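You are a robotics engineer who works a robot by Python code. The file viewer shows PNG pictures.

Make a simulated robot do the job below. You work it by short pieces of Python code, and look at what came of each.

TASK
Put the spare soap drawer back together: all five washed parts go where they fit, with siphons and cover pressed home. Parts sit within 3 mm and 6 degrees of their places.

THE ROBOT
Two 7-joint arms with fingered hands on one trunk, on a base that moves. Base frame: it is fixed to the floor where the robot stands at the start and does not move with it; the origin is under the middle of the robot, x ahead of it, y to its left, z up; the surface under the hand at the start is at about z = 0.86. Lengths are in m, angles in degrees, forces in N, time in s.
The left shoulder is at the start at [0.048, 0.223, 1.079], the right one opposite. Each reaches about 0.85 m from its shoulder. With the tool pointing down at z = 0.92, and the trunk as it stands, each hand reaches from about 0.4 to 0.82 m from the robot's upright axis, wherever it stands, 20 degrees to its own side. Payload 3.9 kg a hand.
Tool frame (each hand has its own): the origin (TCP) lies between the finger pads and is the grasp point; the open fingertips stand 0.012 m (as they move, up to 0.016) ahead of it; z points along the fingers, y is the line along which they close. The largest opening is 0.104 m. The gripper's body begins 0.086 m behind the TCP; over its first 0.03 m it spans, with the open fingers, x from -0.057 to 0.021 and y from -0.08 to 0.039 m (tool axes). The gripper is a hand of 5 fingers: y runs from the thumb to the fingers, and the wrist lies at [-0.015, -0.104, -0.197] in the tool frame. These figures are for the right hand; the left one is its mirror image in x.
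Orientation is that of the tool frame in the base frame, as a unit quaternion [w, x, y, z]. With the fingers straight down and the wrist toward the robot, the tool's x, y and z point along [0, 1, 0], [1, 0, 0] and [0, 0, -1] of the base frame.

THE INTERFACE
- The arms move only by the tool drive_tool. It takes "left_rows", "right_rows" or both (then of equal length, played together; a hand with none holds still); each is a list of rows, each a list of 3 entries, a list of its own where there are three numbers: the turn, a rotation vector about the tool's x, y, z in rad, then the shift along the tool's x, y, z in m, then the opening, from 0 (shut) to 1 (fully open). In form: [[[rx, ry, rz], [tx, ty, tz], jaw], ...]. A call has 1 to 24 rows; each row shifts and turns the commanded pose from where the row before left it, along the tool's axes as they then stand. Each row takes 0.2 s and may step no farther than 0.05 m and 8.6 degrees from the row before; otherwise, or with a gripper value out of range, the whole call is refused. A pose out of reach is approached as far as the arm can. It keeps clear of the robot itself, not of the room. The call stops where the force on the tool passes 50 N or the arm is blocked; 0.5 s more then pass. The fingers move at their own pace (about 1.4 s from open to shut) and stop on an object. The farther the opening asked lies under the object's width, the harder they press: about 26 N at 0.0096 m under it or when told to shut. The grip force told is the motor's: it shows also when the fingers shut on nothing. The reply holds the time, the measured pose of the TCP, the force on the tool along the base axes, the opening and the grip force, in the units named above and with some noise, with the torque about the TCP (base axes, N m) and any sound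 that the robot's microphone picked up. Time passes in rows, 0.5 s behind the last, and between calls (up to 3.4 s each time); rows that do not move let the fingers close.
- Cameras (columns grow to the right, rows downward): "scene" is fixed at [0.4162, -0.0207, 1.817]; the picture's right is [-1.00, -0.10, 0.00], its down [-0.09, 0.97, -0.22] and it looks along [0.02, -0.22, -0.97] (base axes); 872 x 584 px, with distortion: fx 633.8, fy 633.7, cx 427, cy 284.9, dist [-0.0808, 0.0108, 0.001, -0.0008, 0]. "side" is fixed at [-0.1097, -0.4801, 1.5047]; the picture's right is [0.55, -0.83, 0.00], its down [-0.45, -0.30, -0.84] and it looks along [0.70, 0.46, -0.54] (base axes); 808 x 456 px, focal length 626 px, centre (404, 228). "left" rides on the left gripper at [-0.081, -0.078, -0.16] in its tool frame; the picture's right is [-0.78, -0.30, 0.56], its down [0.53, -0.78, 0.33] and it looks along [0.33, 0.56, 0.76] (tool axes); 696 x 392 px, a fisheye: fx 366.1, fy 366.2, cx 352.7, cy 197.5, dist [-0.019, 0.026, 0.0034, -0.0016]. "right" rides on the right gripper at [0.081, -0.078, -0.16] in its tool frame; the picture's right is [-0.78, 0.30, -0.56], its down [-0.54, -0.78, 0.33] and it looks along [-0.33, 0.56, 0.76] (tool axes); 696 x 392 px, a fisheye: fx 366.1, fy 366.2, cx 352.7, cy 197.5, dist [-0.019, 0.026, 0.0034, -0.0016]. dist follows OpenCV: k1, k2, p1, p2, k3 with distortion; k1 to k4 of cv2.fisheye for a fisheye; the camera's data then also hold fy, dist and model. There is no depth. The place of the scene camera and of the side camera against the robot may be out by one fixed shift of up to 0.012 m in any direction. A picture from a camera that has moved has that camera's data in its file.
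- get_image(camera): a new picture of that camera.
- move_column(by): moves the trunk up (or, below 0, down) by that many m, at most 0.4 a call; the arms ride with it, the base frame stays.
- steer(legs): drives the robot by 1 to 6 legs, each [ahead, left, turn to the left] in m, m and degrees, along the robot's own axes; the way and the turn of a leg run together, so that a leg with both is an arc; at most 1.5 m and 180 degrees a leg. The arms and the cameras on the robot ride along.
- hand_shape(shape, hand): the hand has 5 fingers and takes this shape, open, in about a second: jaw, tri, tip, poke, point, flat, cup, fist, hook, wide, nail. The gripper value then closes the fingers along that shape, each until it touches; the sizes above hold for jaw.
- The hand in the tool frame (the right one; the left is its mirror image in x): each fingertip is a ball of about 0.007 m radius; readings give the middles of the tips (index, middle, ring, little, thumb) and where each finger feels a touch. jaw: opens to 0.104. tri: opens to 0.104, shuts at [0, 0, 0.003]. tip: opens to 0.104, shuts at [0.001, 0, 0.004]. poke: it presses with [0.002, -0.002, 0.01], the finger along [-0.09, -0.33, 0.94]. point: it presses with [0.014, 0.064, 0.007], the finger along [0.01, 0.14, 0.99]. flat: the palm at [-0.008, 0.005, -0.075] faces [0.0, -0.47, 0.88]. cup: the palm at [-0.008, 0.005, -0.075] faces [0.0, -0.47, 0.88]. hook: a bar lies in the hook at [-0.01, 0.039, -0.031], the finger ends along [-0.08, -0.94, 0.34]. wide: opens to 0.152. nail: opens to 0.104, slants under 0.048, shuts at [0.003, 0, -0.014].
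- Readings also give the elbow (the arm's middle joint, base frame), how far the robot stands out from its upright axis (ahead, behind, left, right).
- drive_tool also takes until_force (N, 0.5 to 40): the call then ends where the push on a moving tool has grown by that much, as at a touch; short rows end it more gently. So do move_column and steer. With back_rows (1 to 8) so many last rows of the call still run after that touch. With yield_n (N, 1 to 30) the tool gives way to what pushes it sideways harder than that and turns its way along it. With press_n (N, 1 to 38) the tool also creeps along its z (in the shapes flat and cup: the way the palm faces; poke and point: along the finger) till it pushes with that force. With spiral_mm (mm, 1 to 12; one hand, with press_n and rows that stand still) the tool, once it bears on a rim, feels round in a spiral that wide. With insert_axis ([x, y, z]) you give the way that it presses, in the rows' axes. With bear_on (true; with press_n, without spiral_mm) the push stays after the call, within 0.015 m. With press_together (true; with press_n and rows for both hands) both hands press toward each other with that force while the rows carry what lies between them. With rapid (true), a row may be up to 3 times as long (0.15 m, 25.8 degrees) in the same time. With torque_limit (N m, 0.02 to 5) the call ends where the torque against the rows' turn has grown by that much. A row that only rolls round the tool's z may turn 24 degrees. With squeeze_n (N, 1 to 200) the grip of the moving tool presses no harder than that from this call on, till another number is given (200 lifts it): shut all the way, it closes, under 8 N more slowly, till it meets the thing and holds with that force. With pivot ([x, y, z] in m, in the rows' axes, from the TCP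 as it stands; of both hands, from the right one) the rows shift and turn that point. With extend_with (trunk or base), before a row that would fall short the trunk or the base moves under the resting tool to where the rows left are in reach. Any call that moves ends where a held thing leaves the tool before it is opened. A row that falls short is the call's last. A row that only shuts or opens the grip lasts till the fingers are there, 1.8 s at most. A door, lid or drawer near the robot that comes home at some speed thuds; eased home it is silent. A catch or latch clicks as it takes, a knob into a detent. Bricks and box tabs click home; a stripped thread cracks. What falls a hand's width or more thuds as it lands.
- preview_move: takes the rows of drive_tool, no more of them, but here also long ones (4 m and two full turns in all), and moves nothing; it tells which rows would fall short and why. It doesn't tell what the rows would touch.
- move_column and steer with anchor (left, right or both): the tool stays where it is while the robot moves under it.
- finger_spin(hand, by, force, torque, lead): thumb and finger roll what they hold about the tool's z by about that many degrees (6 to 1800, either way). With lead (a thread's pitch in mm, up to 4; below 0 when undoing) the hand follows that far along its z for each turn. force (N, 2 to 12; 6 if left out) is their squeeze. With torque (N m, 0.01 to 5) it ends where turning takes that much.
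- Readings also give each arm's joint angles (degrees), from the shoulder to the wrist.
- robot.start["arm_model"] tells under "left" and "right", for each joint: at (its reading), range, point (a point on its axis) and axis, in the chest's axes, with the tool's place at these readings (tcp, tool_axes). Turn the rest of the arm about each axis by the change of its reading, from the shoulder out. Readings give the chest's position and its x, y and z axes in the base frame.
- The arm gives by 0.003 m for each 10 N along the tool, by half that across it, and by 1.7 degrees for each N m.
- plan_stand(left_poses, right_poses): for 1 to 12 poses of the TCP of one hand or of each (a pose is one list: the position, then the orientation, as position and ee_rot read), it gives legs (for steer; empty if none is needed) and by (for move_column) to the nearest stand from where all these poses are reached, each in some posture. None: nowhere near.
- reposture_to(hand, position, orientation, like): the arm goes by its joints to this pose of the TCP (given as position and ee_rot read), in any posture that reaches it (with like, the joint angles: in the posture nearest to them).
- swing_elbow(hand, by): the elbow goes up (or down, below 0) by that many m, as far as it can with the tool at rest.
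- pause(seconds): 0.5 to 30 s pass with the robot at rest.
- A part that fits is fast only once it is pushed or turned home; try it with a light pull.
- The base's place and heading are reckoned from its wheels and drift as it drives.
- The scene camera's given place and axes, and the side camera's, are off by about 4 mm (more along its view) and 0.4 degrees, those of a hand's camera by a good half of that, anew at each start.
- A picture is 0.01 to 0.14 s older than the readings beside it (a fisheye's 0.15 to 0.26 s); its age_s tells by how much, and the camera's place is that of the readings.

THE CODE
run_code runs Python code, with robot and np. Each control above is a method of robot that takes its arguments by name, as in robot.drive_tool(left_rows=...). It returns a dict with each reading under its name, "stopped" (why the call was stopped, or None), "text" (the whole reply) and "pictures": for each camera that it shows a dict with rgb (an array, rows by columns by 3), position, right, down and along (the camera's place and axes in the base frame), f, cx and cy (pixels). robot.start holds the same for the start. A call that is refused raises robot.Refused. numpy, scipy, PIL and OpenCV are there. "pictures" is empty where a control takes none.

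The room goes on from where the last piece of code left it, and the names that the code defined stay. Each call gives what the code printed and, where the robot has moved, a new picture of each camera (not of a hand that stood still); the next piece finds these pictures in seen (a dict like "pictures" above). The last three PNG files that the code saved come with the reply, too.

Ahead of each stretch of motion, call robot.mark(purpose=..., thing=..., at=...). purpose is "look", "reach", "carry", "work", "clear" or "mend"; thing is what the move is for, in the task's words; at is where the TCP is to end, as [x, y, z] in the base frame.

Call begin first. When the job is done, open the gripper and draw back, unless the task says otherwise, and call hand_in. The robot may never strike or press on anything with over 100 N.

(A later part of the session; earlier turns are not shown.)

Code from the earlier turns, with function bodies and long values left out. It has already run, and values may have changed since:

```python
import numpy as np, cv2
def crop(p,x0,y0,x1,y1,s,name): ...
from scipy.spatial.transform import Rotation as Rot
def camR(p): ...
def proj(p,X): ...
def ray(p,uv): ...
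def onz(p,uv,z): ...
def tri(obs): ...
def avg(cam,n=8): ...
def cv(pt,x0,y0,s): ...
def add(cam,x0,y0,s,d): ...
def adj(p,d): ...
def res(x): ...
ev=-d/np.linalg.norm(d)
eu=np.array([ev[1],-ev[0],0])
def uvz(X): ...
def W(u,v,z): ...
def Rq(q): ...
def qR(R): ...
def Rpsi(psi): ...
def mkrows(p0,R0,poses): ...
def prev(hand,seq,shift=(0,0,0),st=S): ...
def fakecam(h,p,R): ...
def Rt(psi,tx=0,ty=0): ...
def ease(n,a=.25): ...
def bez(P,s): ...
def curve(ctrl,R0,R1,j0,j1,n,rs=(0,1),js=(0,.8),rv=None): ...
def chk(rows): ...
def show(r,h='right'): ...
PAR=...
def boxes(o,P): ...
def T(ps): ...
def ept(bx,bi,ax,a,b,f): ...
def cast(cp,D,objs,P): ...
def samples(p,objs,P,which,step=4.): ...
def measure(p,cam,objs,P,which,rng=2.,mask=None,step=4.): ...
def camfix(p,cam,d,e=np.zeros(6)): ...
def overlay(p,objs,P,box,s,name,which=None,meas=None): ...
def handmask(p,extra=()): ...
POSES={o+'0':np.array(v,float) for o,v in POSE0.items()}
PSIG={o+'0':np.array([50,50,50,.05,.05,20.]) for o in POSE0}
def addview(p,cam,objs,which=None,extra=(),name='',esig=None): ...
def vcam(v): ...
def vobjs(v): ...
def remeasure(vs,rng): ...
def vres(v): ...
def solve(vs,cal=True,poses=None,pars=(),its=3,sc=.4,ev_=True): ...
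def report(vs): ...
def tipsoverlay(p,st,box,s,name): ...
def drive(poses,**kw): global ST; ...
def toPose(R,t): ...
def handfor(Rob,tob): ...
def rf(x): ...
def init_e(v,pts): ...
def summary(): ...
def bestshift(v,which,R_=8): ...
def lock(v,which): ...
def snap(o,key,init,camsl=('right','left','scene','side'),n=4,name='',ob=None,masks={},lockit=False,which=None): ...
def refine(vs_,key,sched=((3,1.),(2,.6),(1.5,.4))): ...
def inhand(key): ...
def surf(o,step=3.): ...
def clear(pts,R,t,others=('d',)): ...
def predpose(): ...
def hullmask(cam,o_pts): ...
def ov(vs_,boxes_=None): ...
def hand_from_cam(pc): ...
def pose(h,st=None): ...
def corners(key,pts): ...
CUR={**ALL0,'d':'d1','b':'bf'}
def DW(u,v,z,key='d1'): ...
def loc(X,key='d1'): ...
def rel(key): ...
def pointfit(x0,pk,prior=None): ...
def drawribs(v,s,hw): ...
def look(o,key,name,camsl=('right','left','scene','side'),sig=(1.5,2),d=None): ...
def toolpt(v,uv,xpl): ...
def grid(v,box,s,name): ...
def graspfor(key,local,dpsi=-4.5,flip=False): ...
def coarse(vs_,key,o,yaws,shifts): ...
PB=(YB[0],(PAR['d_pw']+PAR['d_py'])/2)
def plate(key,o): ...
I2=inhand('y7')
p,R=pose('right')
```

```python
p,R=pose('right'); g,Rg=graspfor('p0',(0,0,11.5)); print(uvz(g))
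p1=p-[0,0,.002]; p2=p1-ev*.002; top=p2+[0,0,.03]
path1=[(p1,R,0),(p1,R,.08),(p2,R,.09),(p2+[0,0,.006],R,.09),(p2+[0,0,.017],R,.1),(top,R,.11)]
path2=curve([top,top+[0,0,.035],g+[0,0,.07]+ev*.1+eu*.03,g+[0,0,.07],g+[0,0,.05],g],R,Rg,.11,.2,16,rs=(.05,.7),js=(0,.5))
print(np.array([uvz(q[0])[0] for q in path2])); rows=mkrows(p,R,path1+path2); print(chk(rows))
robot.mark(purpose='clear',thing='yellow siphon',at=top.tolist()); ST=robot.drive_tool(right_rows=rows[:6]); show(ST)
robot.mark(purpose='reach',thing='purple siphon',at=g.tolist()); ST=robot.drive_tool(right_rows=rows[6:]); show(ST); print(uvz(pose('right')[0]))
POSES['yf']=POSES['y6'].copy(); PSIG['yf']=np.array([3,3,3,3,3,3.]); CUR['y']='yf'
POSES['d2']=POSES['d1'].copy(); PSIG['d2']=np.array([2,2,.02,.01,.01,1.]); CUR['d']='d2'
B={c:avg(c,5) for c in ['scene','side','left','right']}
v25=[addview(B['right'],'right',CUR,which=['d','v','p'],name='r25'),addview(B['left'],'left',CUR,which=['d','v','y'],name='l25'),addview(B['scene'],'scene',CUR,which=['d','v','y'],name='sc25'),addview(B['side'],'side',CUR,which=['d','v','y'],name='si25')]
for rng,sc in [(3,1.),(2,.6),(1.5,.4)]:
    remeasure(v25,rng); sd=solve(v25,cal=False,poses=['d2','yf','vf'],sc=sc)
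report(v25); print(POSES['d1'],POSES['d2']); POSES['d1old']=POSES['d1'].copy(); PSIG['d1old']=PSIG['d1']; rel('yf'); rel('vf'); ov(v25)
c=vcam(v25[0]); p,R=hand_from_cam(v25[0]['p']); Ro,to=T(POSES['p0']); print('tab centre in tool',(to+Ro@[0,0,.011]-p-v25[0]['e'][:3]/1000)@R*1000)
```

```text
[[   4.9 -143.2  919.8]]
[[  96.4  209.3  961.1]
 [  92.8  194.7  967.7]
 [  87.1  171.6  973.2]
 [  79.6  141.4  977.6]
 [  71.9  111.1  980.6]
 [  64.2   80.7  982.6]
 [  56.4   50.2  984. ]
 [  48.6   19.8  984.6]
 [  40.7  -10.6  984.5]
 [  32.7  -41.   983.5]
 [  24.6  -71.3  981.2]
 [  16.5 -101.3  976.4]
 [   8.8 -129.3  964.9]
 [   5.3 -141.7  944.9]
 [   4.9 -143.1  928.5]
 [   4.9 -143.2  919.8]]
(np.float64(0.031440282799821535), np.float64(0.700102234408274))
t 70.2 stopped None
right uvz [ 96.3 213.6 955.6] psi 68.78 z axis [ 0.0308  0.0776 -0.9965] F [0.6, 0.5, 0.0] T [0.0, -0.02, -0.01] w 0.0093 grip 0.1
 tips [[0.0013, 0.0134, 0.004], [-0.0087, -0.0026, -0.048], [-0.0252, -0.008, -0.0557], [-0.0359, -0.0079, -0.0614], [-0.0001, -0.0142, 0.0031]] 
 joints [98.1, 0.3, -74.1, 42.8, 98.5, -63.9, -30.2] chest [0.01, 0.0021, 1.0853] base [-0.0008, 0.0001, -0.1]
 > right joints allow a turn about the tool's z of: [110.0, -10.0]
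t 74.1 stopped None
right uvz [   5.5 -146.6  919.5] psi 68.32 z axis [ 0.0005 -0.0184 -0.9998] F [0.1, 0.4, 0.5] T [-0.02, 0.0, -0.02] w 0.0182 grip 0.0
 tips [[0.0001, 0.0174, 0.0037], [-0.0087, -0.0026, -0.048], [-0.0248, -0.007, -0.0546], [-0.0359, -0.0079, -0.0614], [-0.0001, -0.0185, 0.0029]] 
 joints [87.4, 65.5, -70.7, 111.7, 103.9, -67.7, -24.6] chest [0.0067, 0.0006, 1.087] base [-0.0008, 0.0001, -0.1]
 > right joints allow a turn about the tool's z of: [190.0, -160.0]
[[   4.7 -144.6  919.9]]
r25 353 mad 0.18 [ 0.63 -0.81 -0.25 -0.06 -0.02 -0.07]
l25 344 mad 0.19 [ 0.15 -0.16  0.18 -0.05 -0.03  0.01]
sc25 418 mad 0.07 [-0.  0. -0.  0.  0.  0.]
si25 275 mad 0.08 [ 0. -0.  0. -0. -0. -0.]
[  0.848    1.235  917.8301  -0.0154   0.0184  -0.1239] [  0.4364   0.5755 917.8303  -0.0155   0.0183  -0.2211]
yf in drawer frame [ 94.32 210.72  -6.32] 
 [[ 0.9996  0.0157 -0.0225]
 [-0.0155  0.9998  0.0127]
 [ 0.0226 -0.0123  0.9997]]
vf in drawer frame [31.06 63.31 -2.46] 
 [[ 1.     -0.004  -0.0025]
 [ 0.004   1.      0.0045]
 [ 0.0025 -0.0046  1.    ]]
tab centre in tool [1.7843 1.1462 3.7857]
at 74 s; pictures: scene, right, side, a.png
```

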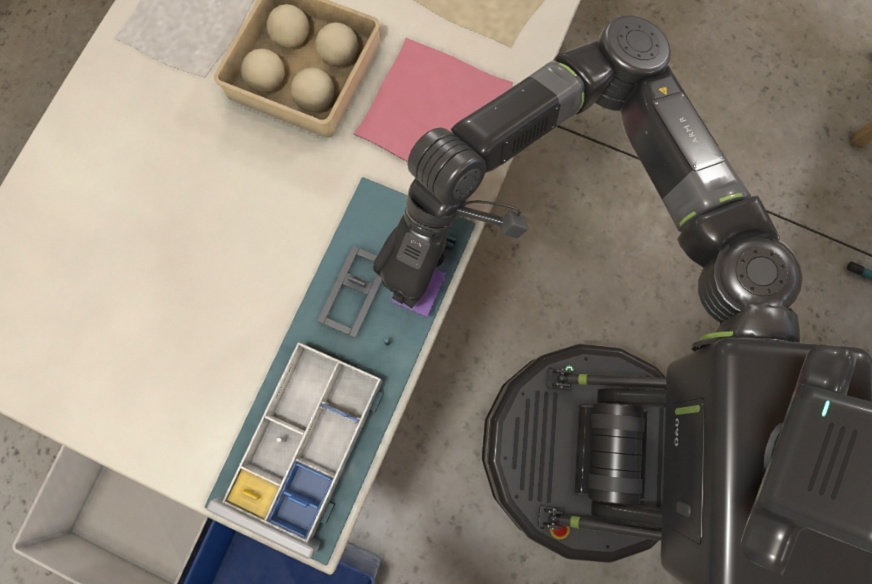

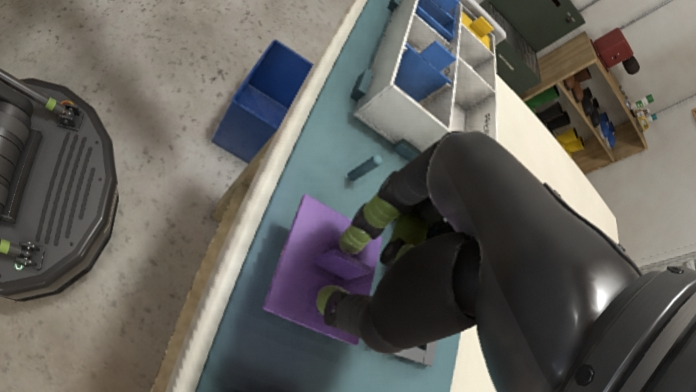

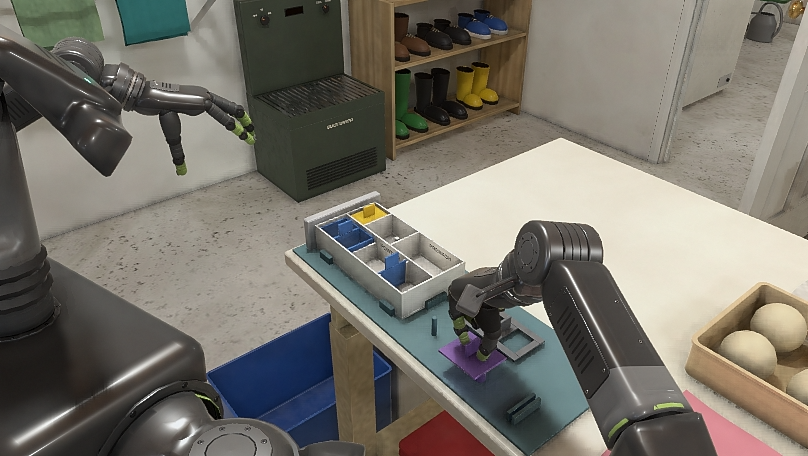

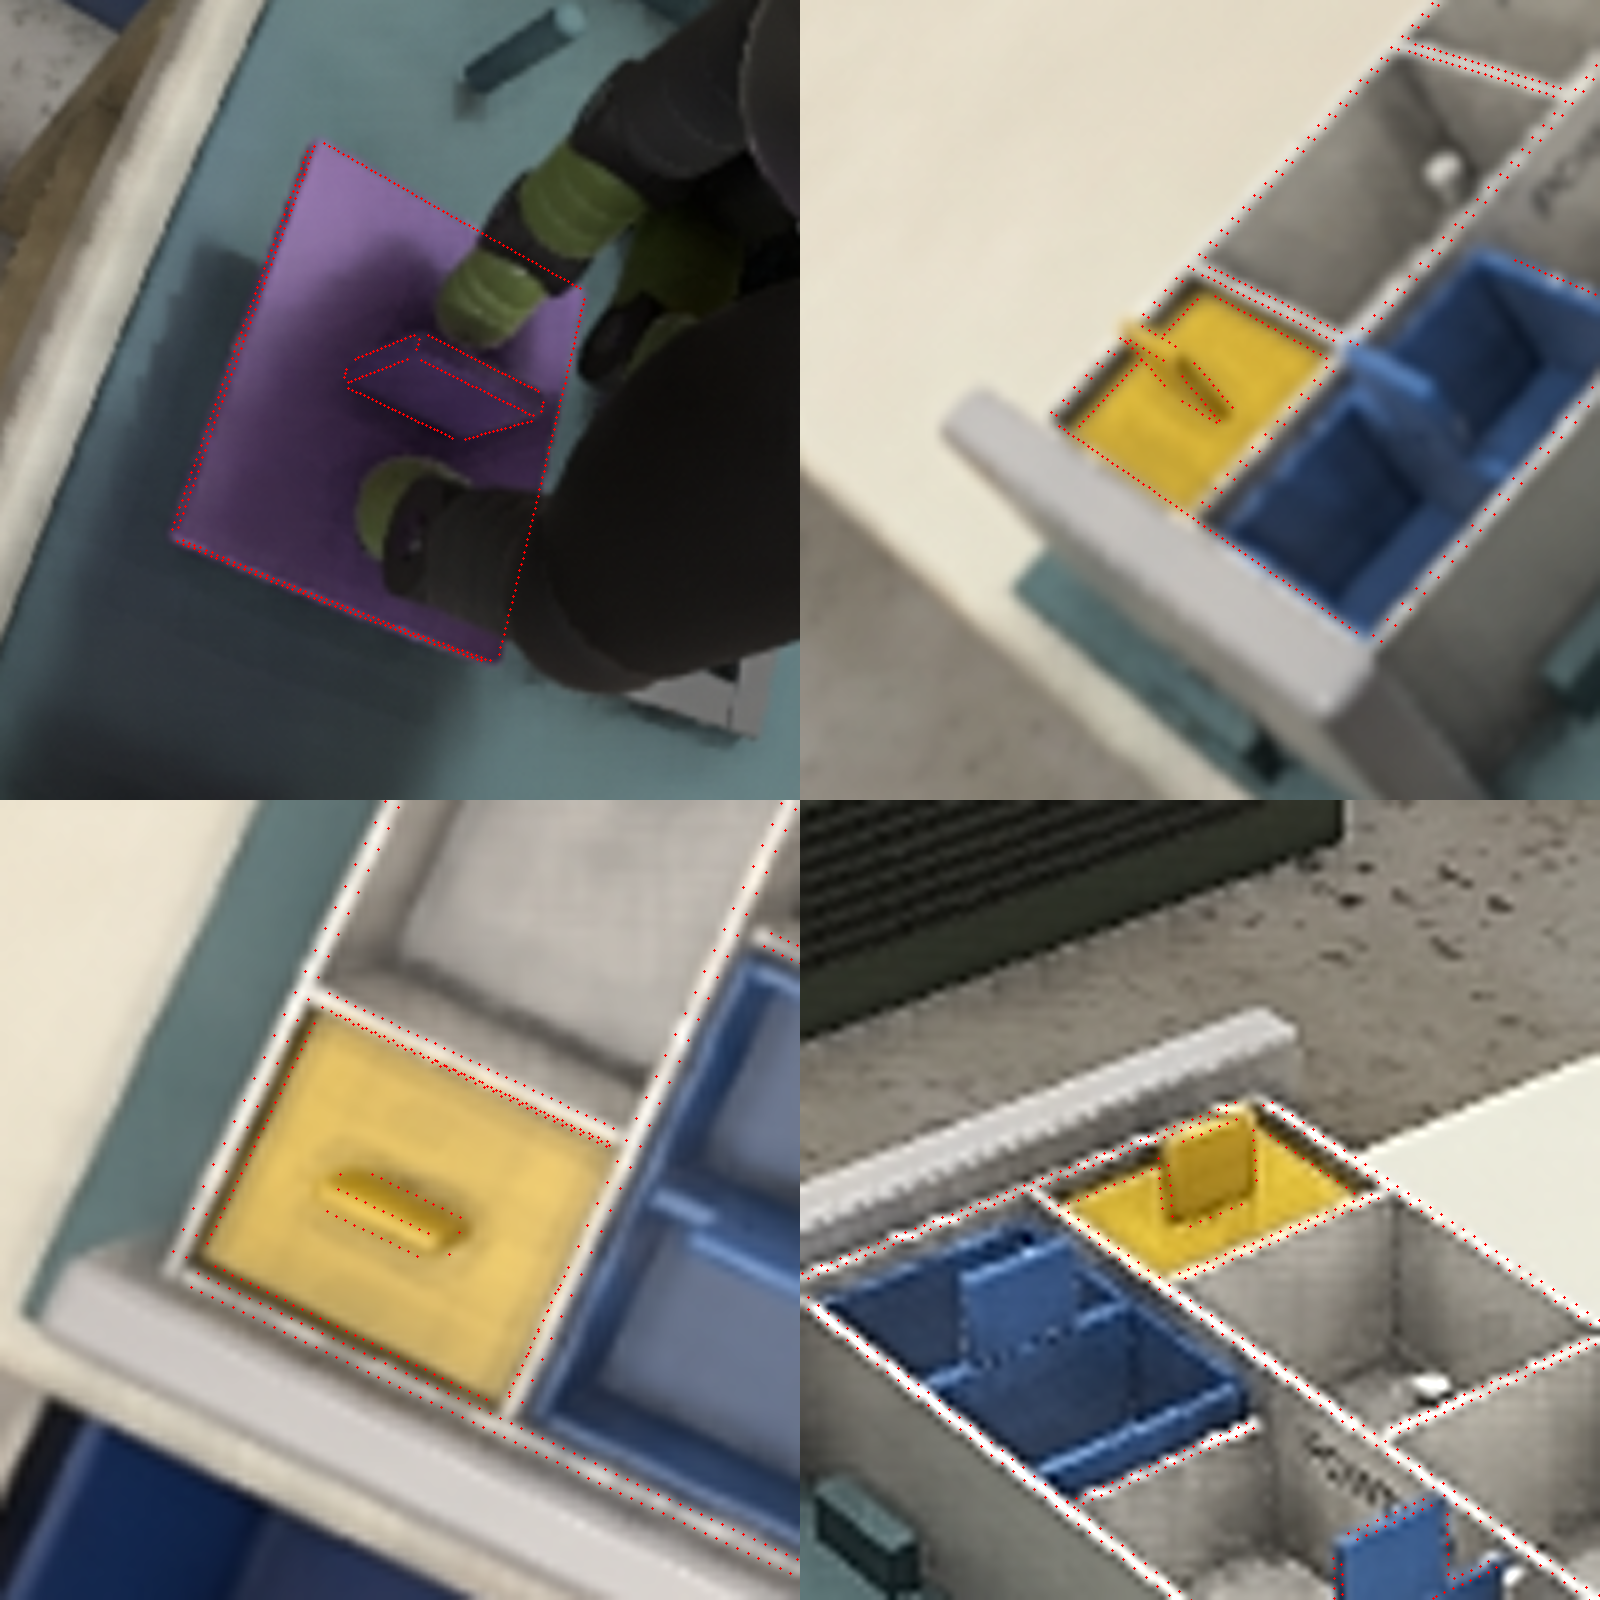

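```python
POSES.pop('d1old'); 
def DW(u,v,z,key=None): R,t=T(POSES[key or CUR['d']]); return t+R@np.array([u,v,z])/1000
def loc(X,key=None): R,t=T(POSES[key or CUR['d']]); return np.round((np.atleast_2d(X)-t)@R*1000,1)
def rel(key):
    Rd,td=T(POSES[CUR['d']]); Ro,to=T(POSES[key]); print(key,'in drawer frame',np.round((to-td)@Rd*1000,2),'rot',np.round(np.degrees(Rot.from_matrix(Rd.T@Ro).as_rotvec()),2))
Rd=T(POSES['d2'])[0]
p,R=pose('right'); g=p+R@np.array([.0006,.002,0])
robot.mark(purpose='reach',thing='purple siphon',at=g.tolist())
drive([(g,R,.17),(g,R,0)],squeeze_n=6); INH=inhand('p0')
if ST.get('right_touch') and ST['right_touch'][0] and ST['right_touch'][4]:
    p,R=pose('right')
    robot.mark(purpose='carry',thing='purple siphon',at=DW(*PB,7).tolist())
    drive([(p+[0,0,z],R,0) for z in (.003,.009,.017,.027,.039,.052)])
    v26=snap('p','p1',predpose(),name='26',camsl=('right','scene','side'),which=['d','p'])
    coarse(v26,'p1','p',15,4); PSIG['p1']=np.array([2,2,2,3,3,3.])
    refine(v26,'p1',((2.5,.8),(1.5,.5),(1.5,.4))); I2=inhand('p1'); print(INH[1]*1000,'\n',I2[0],I2[1]*1000); ov(v26)
```

```text
t 75.5 stopped None
right uvz [   3.8 -143.3  920.2] psi 68.32 z axis [-0.0018 -0.02   -0.9998] F [0.1, 0.7, -0.5] T [0.0, -0.01, 0.03] w 0.0003 grip 6.1
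 tips [[0.0014, 0.0051, 0.0036], [-0.0083, -0.0031, -0.0516], [-0.0249, -0.0071, -0.0597], [-0.0357, -0.0079, -0.0652], [0.0003, -0.0088, 0.003]] 
 joints [87.4, 65.2, -70.8, 111.7, 103.7, -67.7, -24.1] chest [0.0067, 0.0007, 1.087] base [-0.0008, 0.0001, -0.1]
 > right_touch: [[0.0016, 0.0004, 0.0049], -, -, -, [-0.0004, -0.0031, 0.0035]]
 > right joints allow a turn about the tool's z of: [190.0, -160.0]
t 77.5 stopped None
right uvz [   4.3 -143.2  972.5] psi 68.43 z axis [-0.001  -0.0161 -0.9999] F [-0.2, -0.3, -0.5] T [0.01, 0.03, -0.02] w 0.0017 grip 5.4
 tips [[0.0008, 0.0078, 0.0039], [-0.009, -0.0018, -0.0593], [-0.0245, -0.0036, -0.0653], [-0.0368, -0.0057, -0.0697], [0.0001, -0.0069, 0.0032]] 
 joints [94.4, 63.6, -69.1, 109.6, 107.7, -73.8, -21.8] chest [0.0075, 0.001, 1.0858] base [-0.0008, 0.0001, -0.1]
 > right_touch: [[0.0012, 0.0022, 0.0042], -, -, -, [0.0001, -0.0013, 0.0038]]
 > right joints allow a turn about the tool's z of: [200.0, -150.0]
coarse [-0.9 -0.4  1.9 -2.3 -1.3  0.1]
ri26 348 mad 0.15 [ 0.19 -0.82 -0.13 -0.07 -0.02 -0.09]
sc26 375 mad 0.07 [-0.  0. -0.  0.  0.  0.]
si26 266 mad 0.08 [ 0.  0.  0.  0. -0. -0.]
p1 [   3.82 -142.26  959.03   -3.8     0.81    1.85] sd [0.27 0.24 0.38 0.39 0.43 0.28]
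[ 0.695  -0.3632 14.8322] 
 [[-0.9946  0.1024 -0.0147]
 [ 0.1016  0.9937  0.0477]
 [ 0.0195  0.046  -0.9988]] [ 0.8795 -1.8574 13.1607]
at 78 s; pictures: scene, right, side, a.png
```

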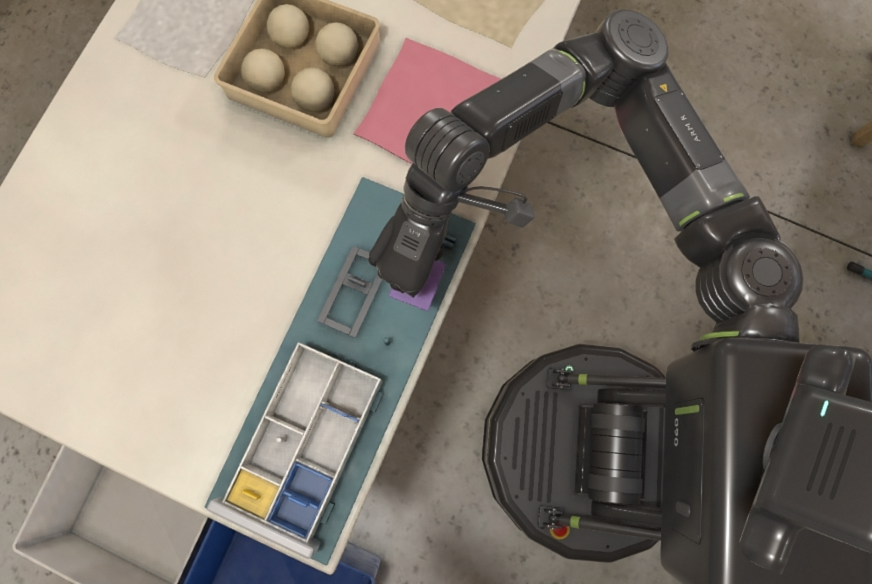

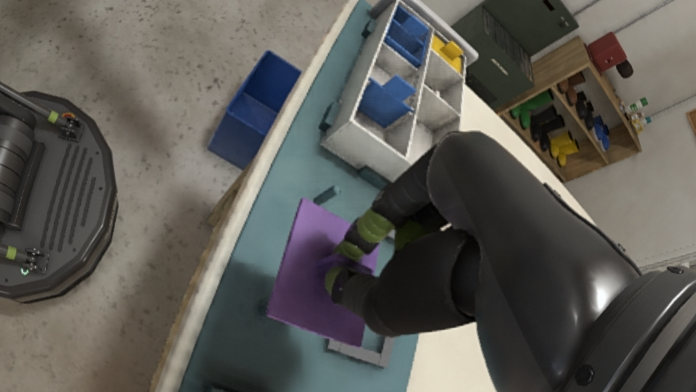

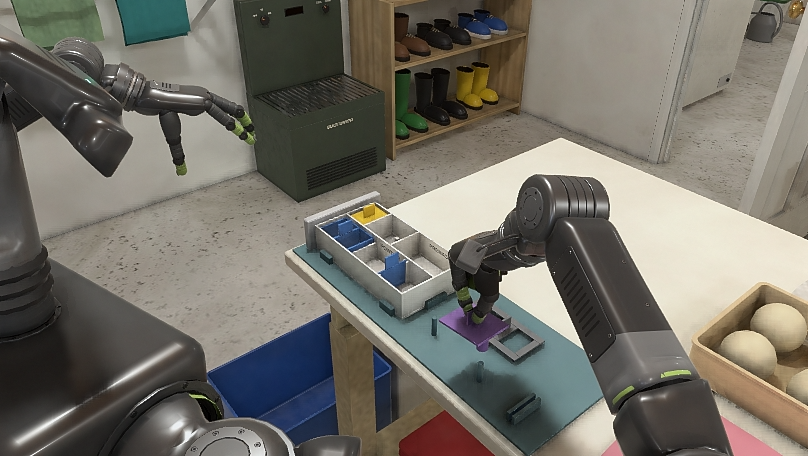

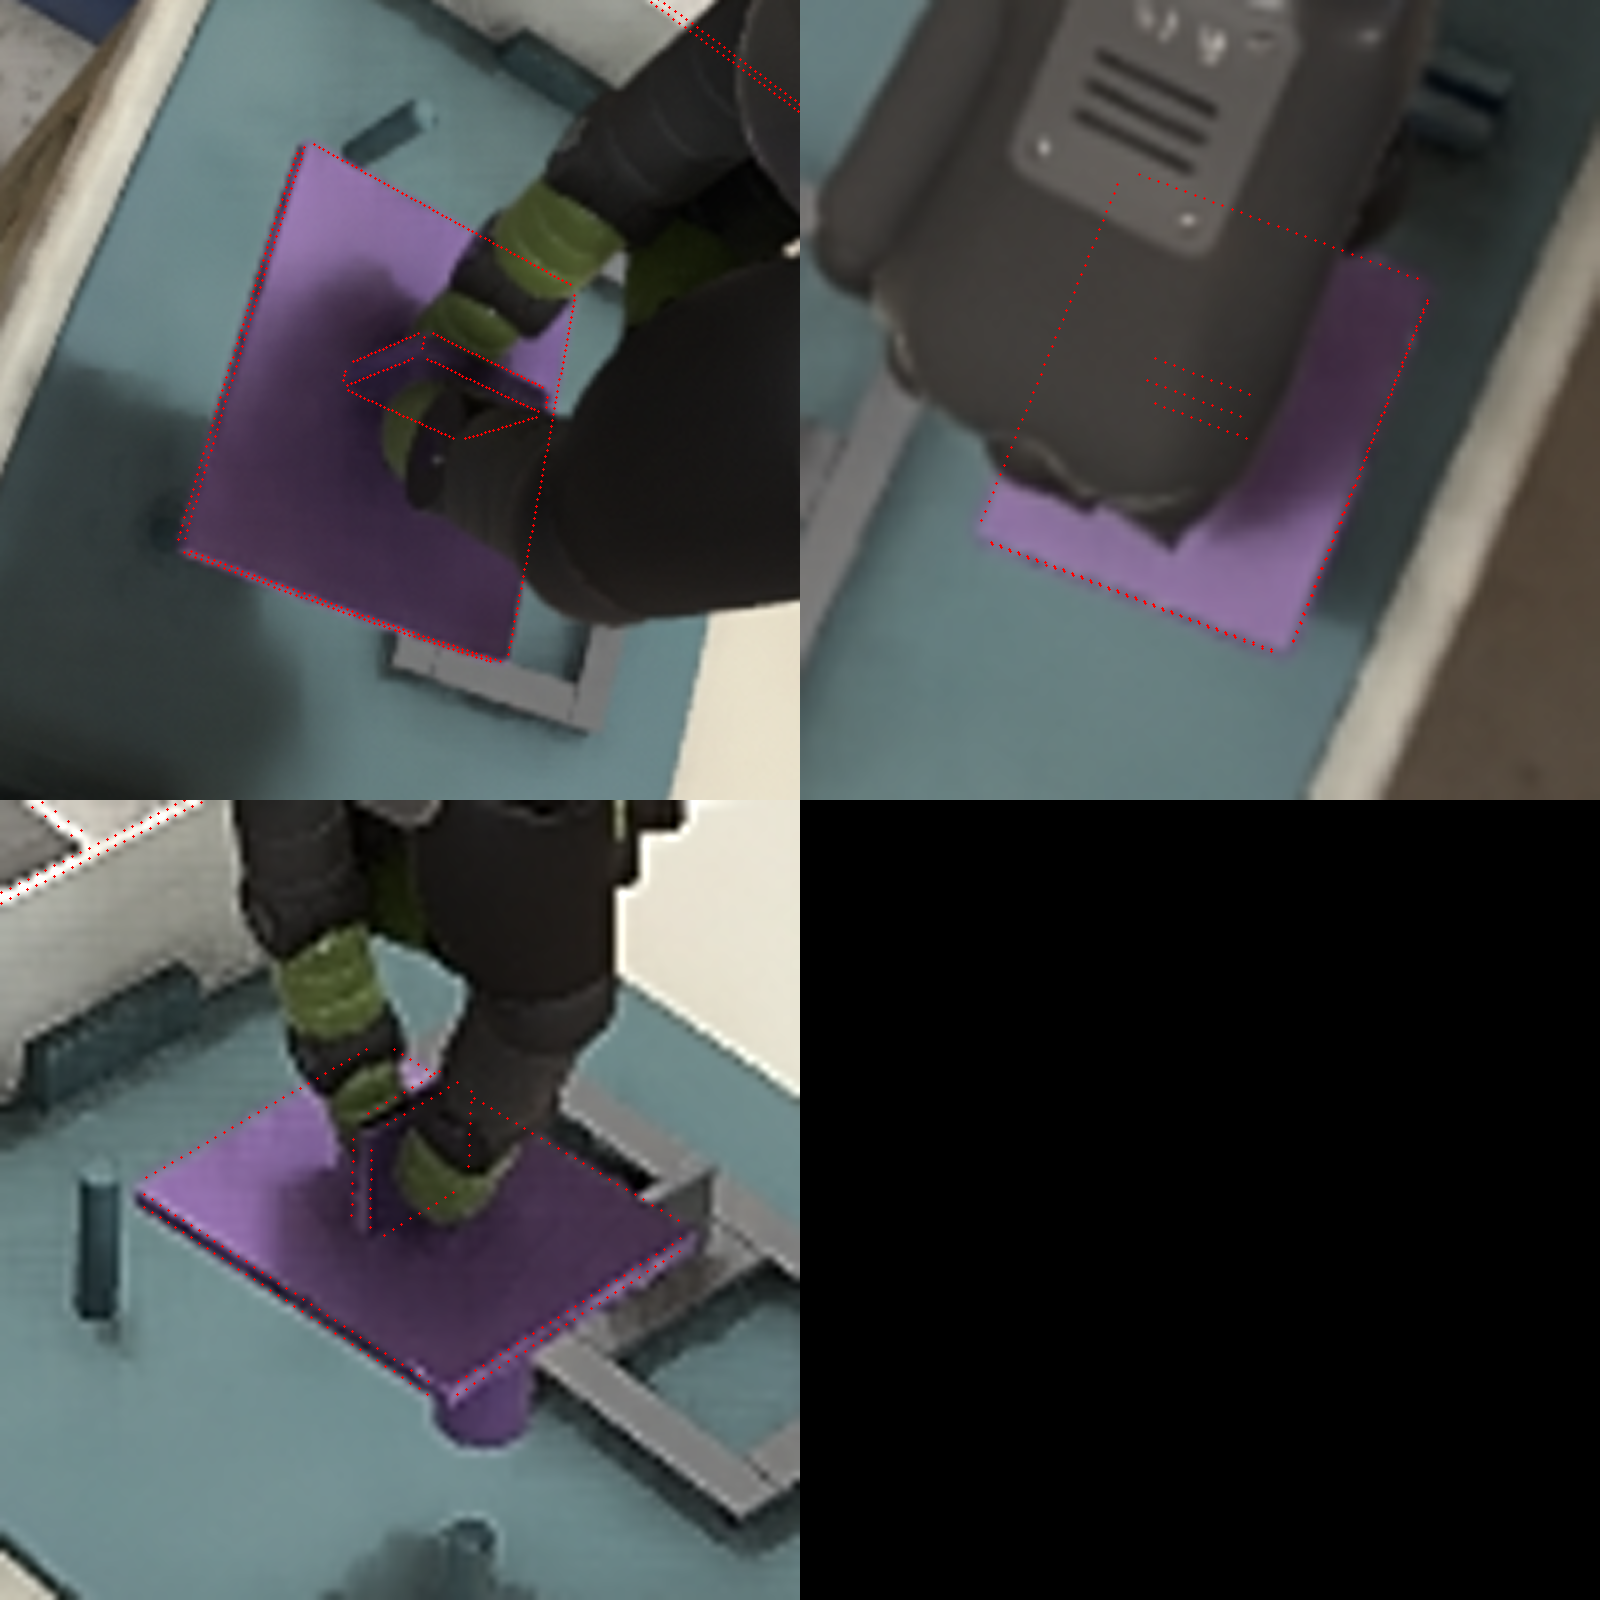

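```python
INH=I2; p,R=pose('right')
g,Rg=handfor(Rd,DW(*PB,31)); print(uvz(g))
path=curve([p,p+[0,0,.035]+eu*.015,p+[0,0,.035]+eu*.085+ev*.09,g+[0,0,.04]-ev*.03,g+[0,0,.03],g],R,Rg,0,0,15,rs=(0.05,.8))
SP=surf('p'); cl=[clear(SP,Q@INH[0],q+Q@INH[1],('d','v','b','y')) for q,Q,_ in path]; print(cl,chk(mkrows(p,R,path)))
pv=robot.preview_move(right_rows=mkrows(p,R,path+[(g-[0,0,.042],Rg,0)]))['text']; print(pv)
if pv.startswith('every') and min(cl)>3:
    robot.mark(purpose='carry',thing='purple siphon',at=(g-[0,0,.037]).tolist()); drive(path)
    v27=snap('p','p2',predpose(),name='27'); coarse(v27,'p2','p',10,4); PSIG['p2']=np.array([2,2,2,3,3,3.])
    refine(v27,'p2',((2.5,.8),(1.5,.5),(1.5,.4))); rel('p2'); I2=inhand('p2'); print(I2[0],I2[1]*1000); corners('p2',[(.6,-15.3,-36)]); print(PB); ov(v27)
```

```text
[[ 96.2 149.6 962. ]]
[113.0, 109.1, 98.1, 83.6, 71.9, 60.1, 40.8, 32.3, 32.6, 32.4, 31.7, 20.3, 12.2, 11.6, 4.0] (np.float64(0.0271273435681554), np.float64(0.47568148694910245))
every row is in reach
right fingertips at the last pose, as now bent (base frame): [[0.624, 0.042, 0.917], [0.627, 0.027, 0.98], [0.641, 0.019, 0.986], [0.651, 0.012, 0.991], [0.619, 0.029, 0.918]]
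t 81.6 stopped None
right uvz [ 96.9 147.8 962.3] psi 66.35 z axis [ 0.036   0.0354 -0.9987] F [-0.4, 0.1, -0.2] T [-0.01, -0.01, -0.07] w 0.0016 grip 6.4
 tips [[0.0008, 0.0078, 0.0039], [-0.009, -0.0018, -0.0593], [-0.0245, -0.0036, -0.0653], [-0.0368, -0.0057, -0.0697], [-0.0003, -0.0085, 0.0024]] 
 joints [98.4, 13.3, -75.9, 61.3, 96.2, -65.1, -20.7] chest [0.0089, 0.0022, 1.085] base [-0.0008, 0.0001, -0.1]
 > right_touch: [[0.0008, 0.0017, 0.0043], -, -, -, [0.0002, -0.002, 0.0028]]
 > right joints allow a turn about the tool's z of: [130.0, -30.0]
coarse [ 0.6  2.  -2.  -0.1  0.1 -1.8]
ri27 402 mad 0.22 [ 0.44 -0.09 -0.32 -0.03 -0.01 -0.02]
le27 303 mad 0.20 [ 0.03 -0.47  0.15 -0.06 -0.01 -0.05]
sc27 211 mad 0.08 [-0.  0. -0.  0.  0.  0.]
si27 250 mad 0.13 [ 0. -0.  0.  0. -0. -0.]
p2 [ 94.6  148.18 948.42   0.21   0.43  -0.72] sd [0.17 0.17 0.28 0.41 0.35 0.29]
p2 in drawer frame [ 93.59 147.95  30.66] rot [ 0.22  0.41 -0.5 ]
[[-0.9955  0.0921 -0.0222]
 [ 0.0911  0.9949  0.0423]
 [ 0.026   0.04   -0.9989]] [ 0.7832 -0.3741 14.3303]
[[ 93.8 132.8  -5.4]]
(np.float64(94.39389665125417), np.float64(148.23841456532637))
at 82 s; pictures: scene, right, side, a.png
```

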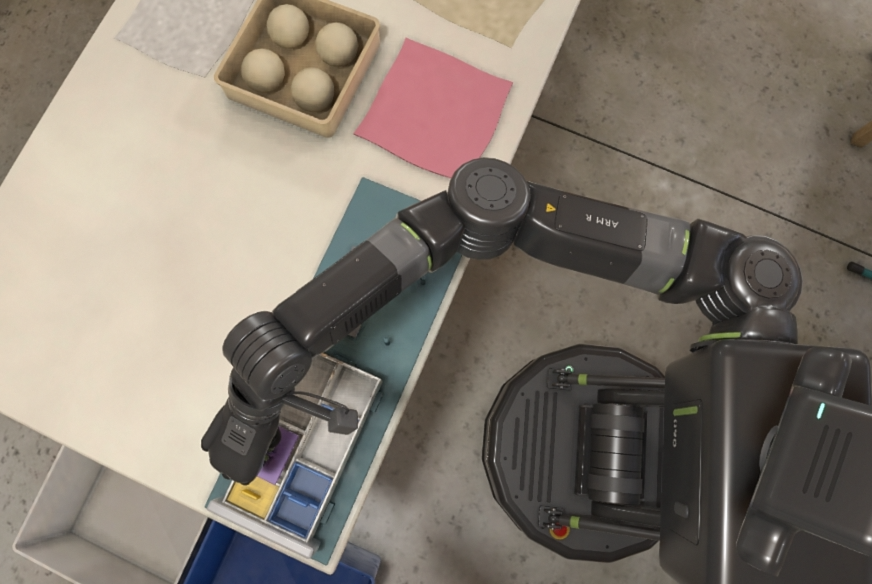

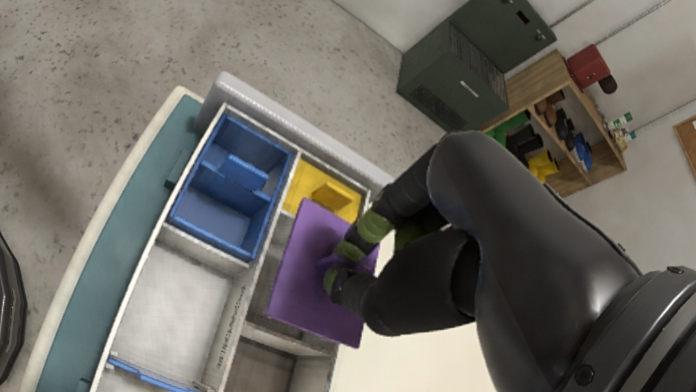

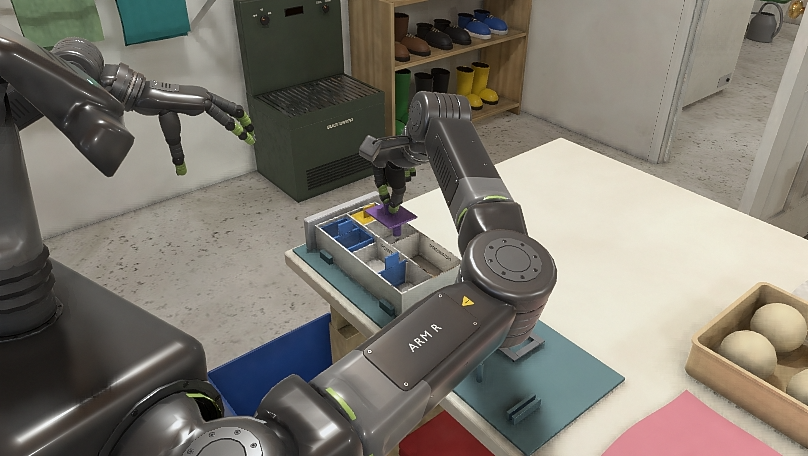

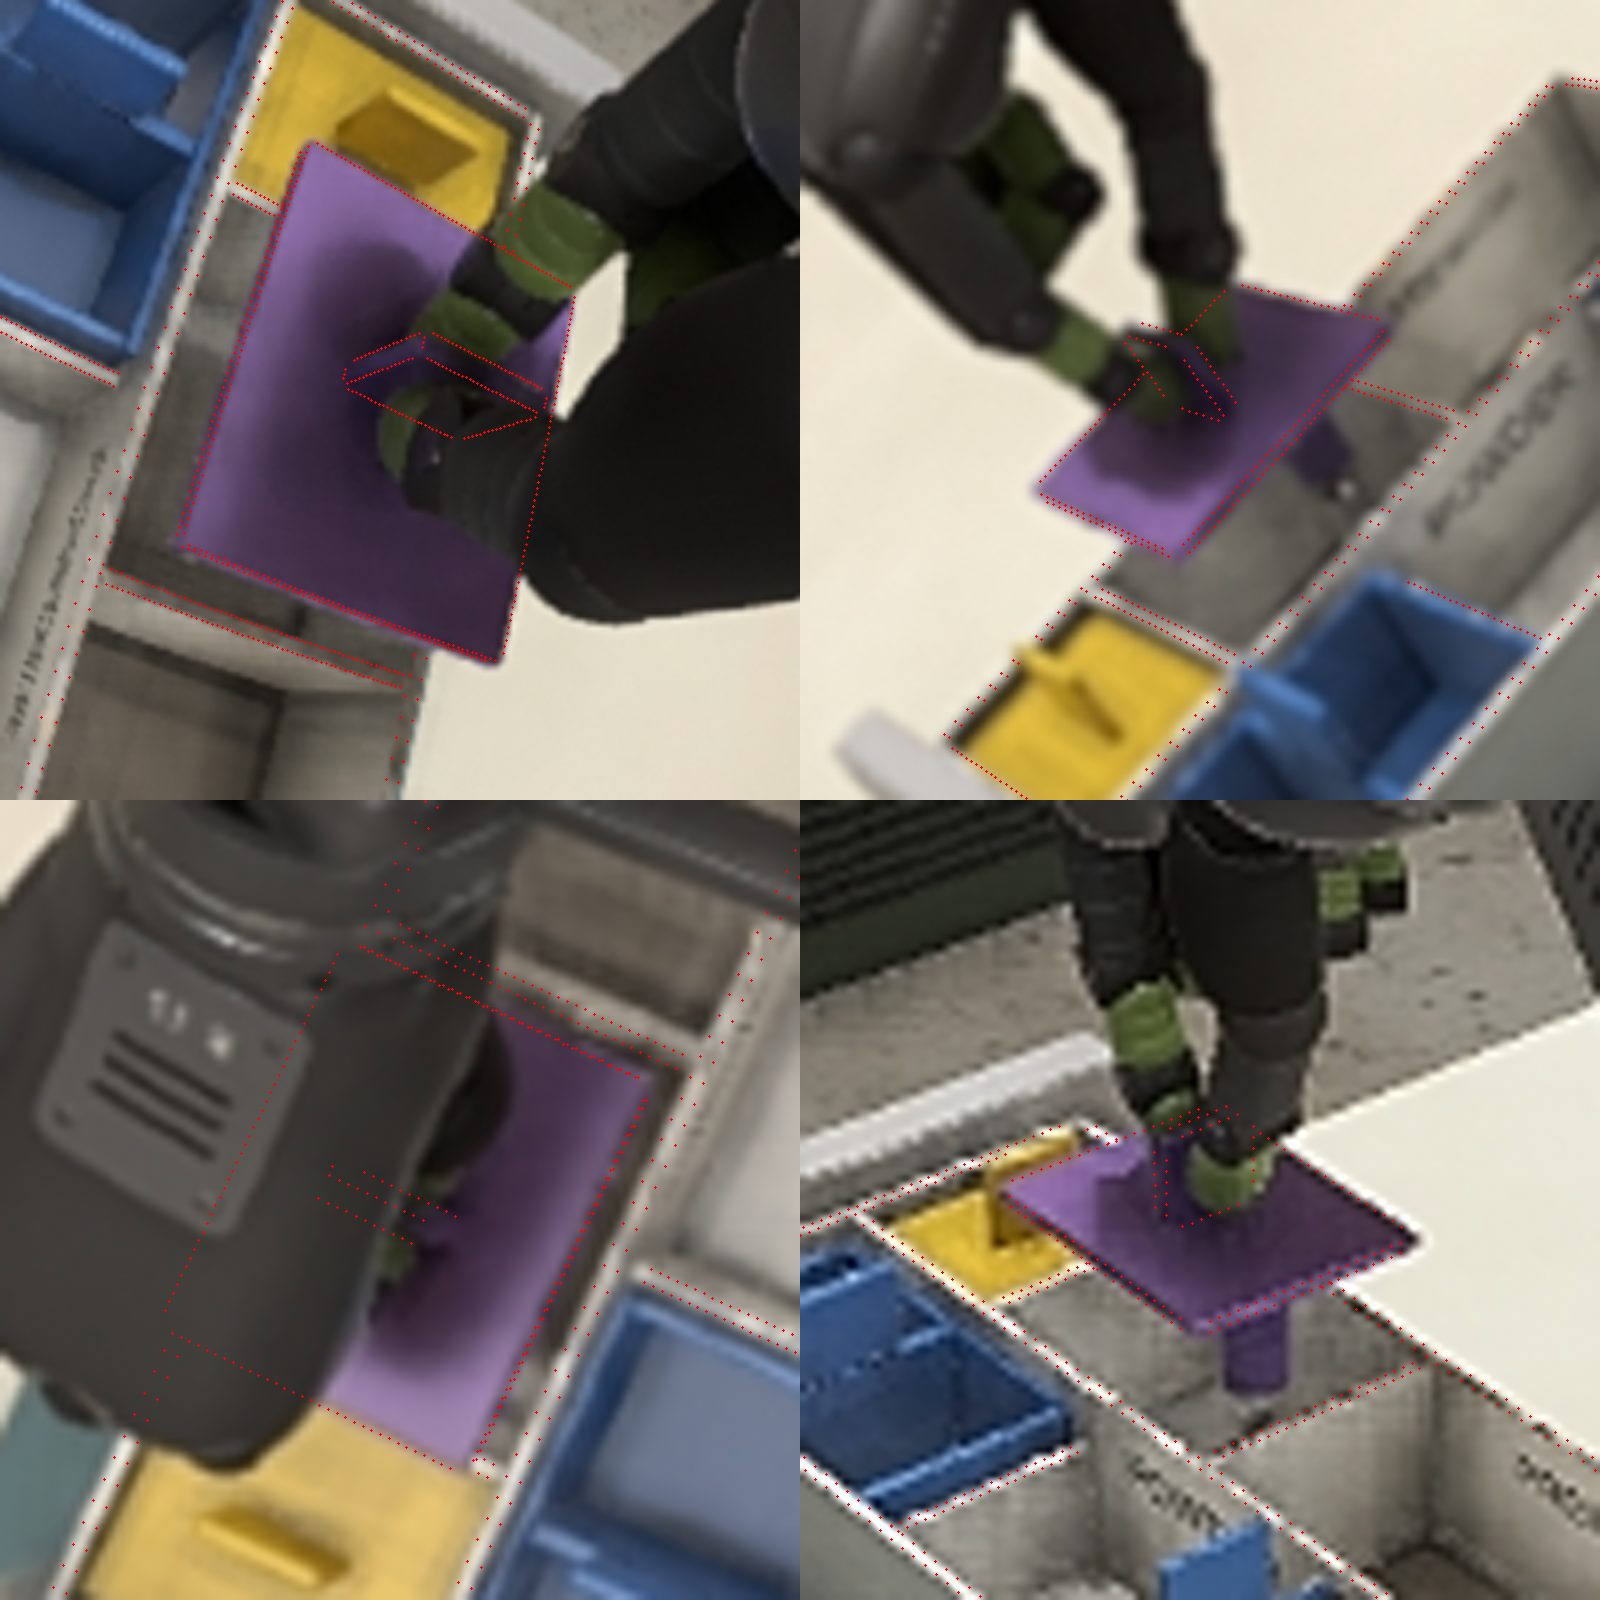

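```python
INH=I2; p,R=pose('right')
g1,Rg=handfor(Rd,DW(*PB,29)); g2,_=handfor(Rd,DW(*PB,5.5))
drive([(g1,Rg,0)]+[(g1+(g2-g1)*f,Rg,0) for f in [.08,.2,.35,.52,.7,.87,1]],until_force=3)
v28=look('p','p3','28',sig=(2,3)); I2=inhand('p3'); print(I2[1]*1000)
plate('p3','p'); print(PAR['d_m']+1.25,PAR['d_w']-1.25,PAR['d_pw']+1.25,PAR['d_py']-1.25); ov(v28)
```

```text
t 83.6 stopped None
right uvz [ 95.2 147.8 938.5] psi 66.93 z axis [ 0.0358  0.0356 -0.9987] F [0.6, -0.9, -0.1] T [0.01, 0.01, -0.01] w 0.0016 grip 5.9
 tips [[0.0008, 0.0078, 0.0039], [-0.009, -0.0018, -0.0593], [-0.0245, -0.0036, -0.0653], [-0.0368, -0.0057, -0.0697], [-0.0003, -0.0085, 0.0024]] 
 joints [95.9, 13.4, -76.1, 61.8, 95.0, -63.4, -21.6] chest [0.0089, 0.0022, 1.085] base [-0.0008, 0.0001, -0.1]
 > right_touch: [[0.0013, 0.0015, 0.0042], -, -, -, [0.0008, -0.0019, 0.0025]]
 > right joints allow a turn about the tool's z of: [130.0, -30.0]
ri28 297 mad 0.19 [ 0.09  0.52 -0.34  0.01  0.03 -0.  ]
le28 277 mad 0.20 [ 0.1  -0.35  0.12 -0.04 -0.01 -0.02]
sc28 181 mad 0.08 [-0.  0. -0.  0.  0.  0.]
si28 222 mad 0.13 [ 0.  0.  0.  0. -0. -0.]
p3 [ 93.34 148.43 922.88  -0.76   0.28  -0.67] sd [0.22 0.2  0.4  0.51 0.47 0.3 ]
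p3 in drawer frame [ 92.33 148.21   5.12] rot [-0.74  0.26 -0.45]
[ 1.6317 -0.7381 13.6921]
[[ 63.3 113.8   3.2]
 [120.8 113.4   2.9]
 [ 63.8 183.    2.3]
 [121.3 182.5   2. ]]
64.18644216990052 124.60135113260782 112.0769490540645 184.39988007658826
at 84 s; pictures: scene, right, side, a.png
```

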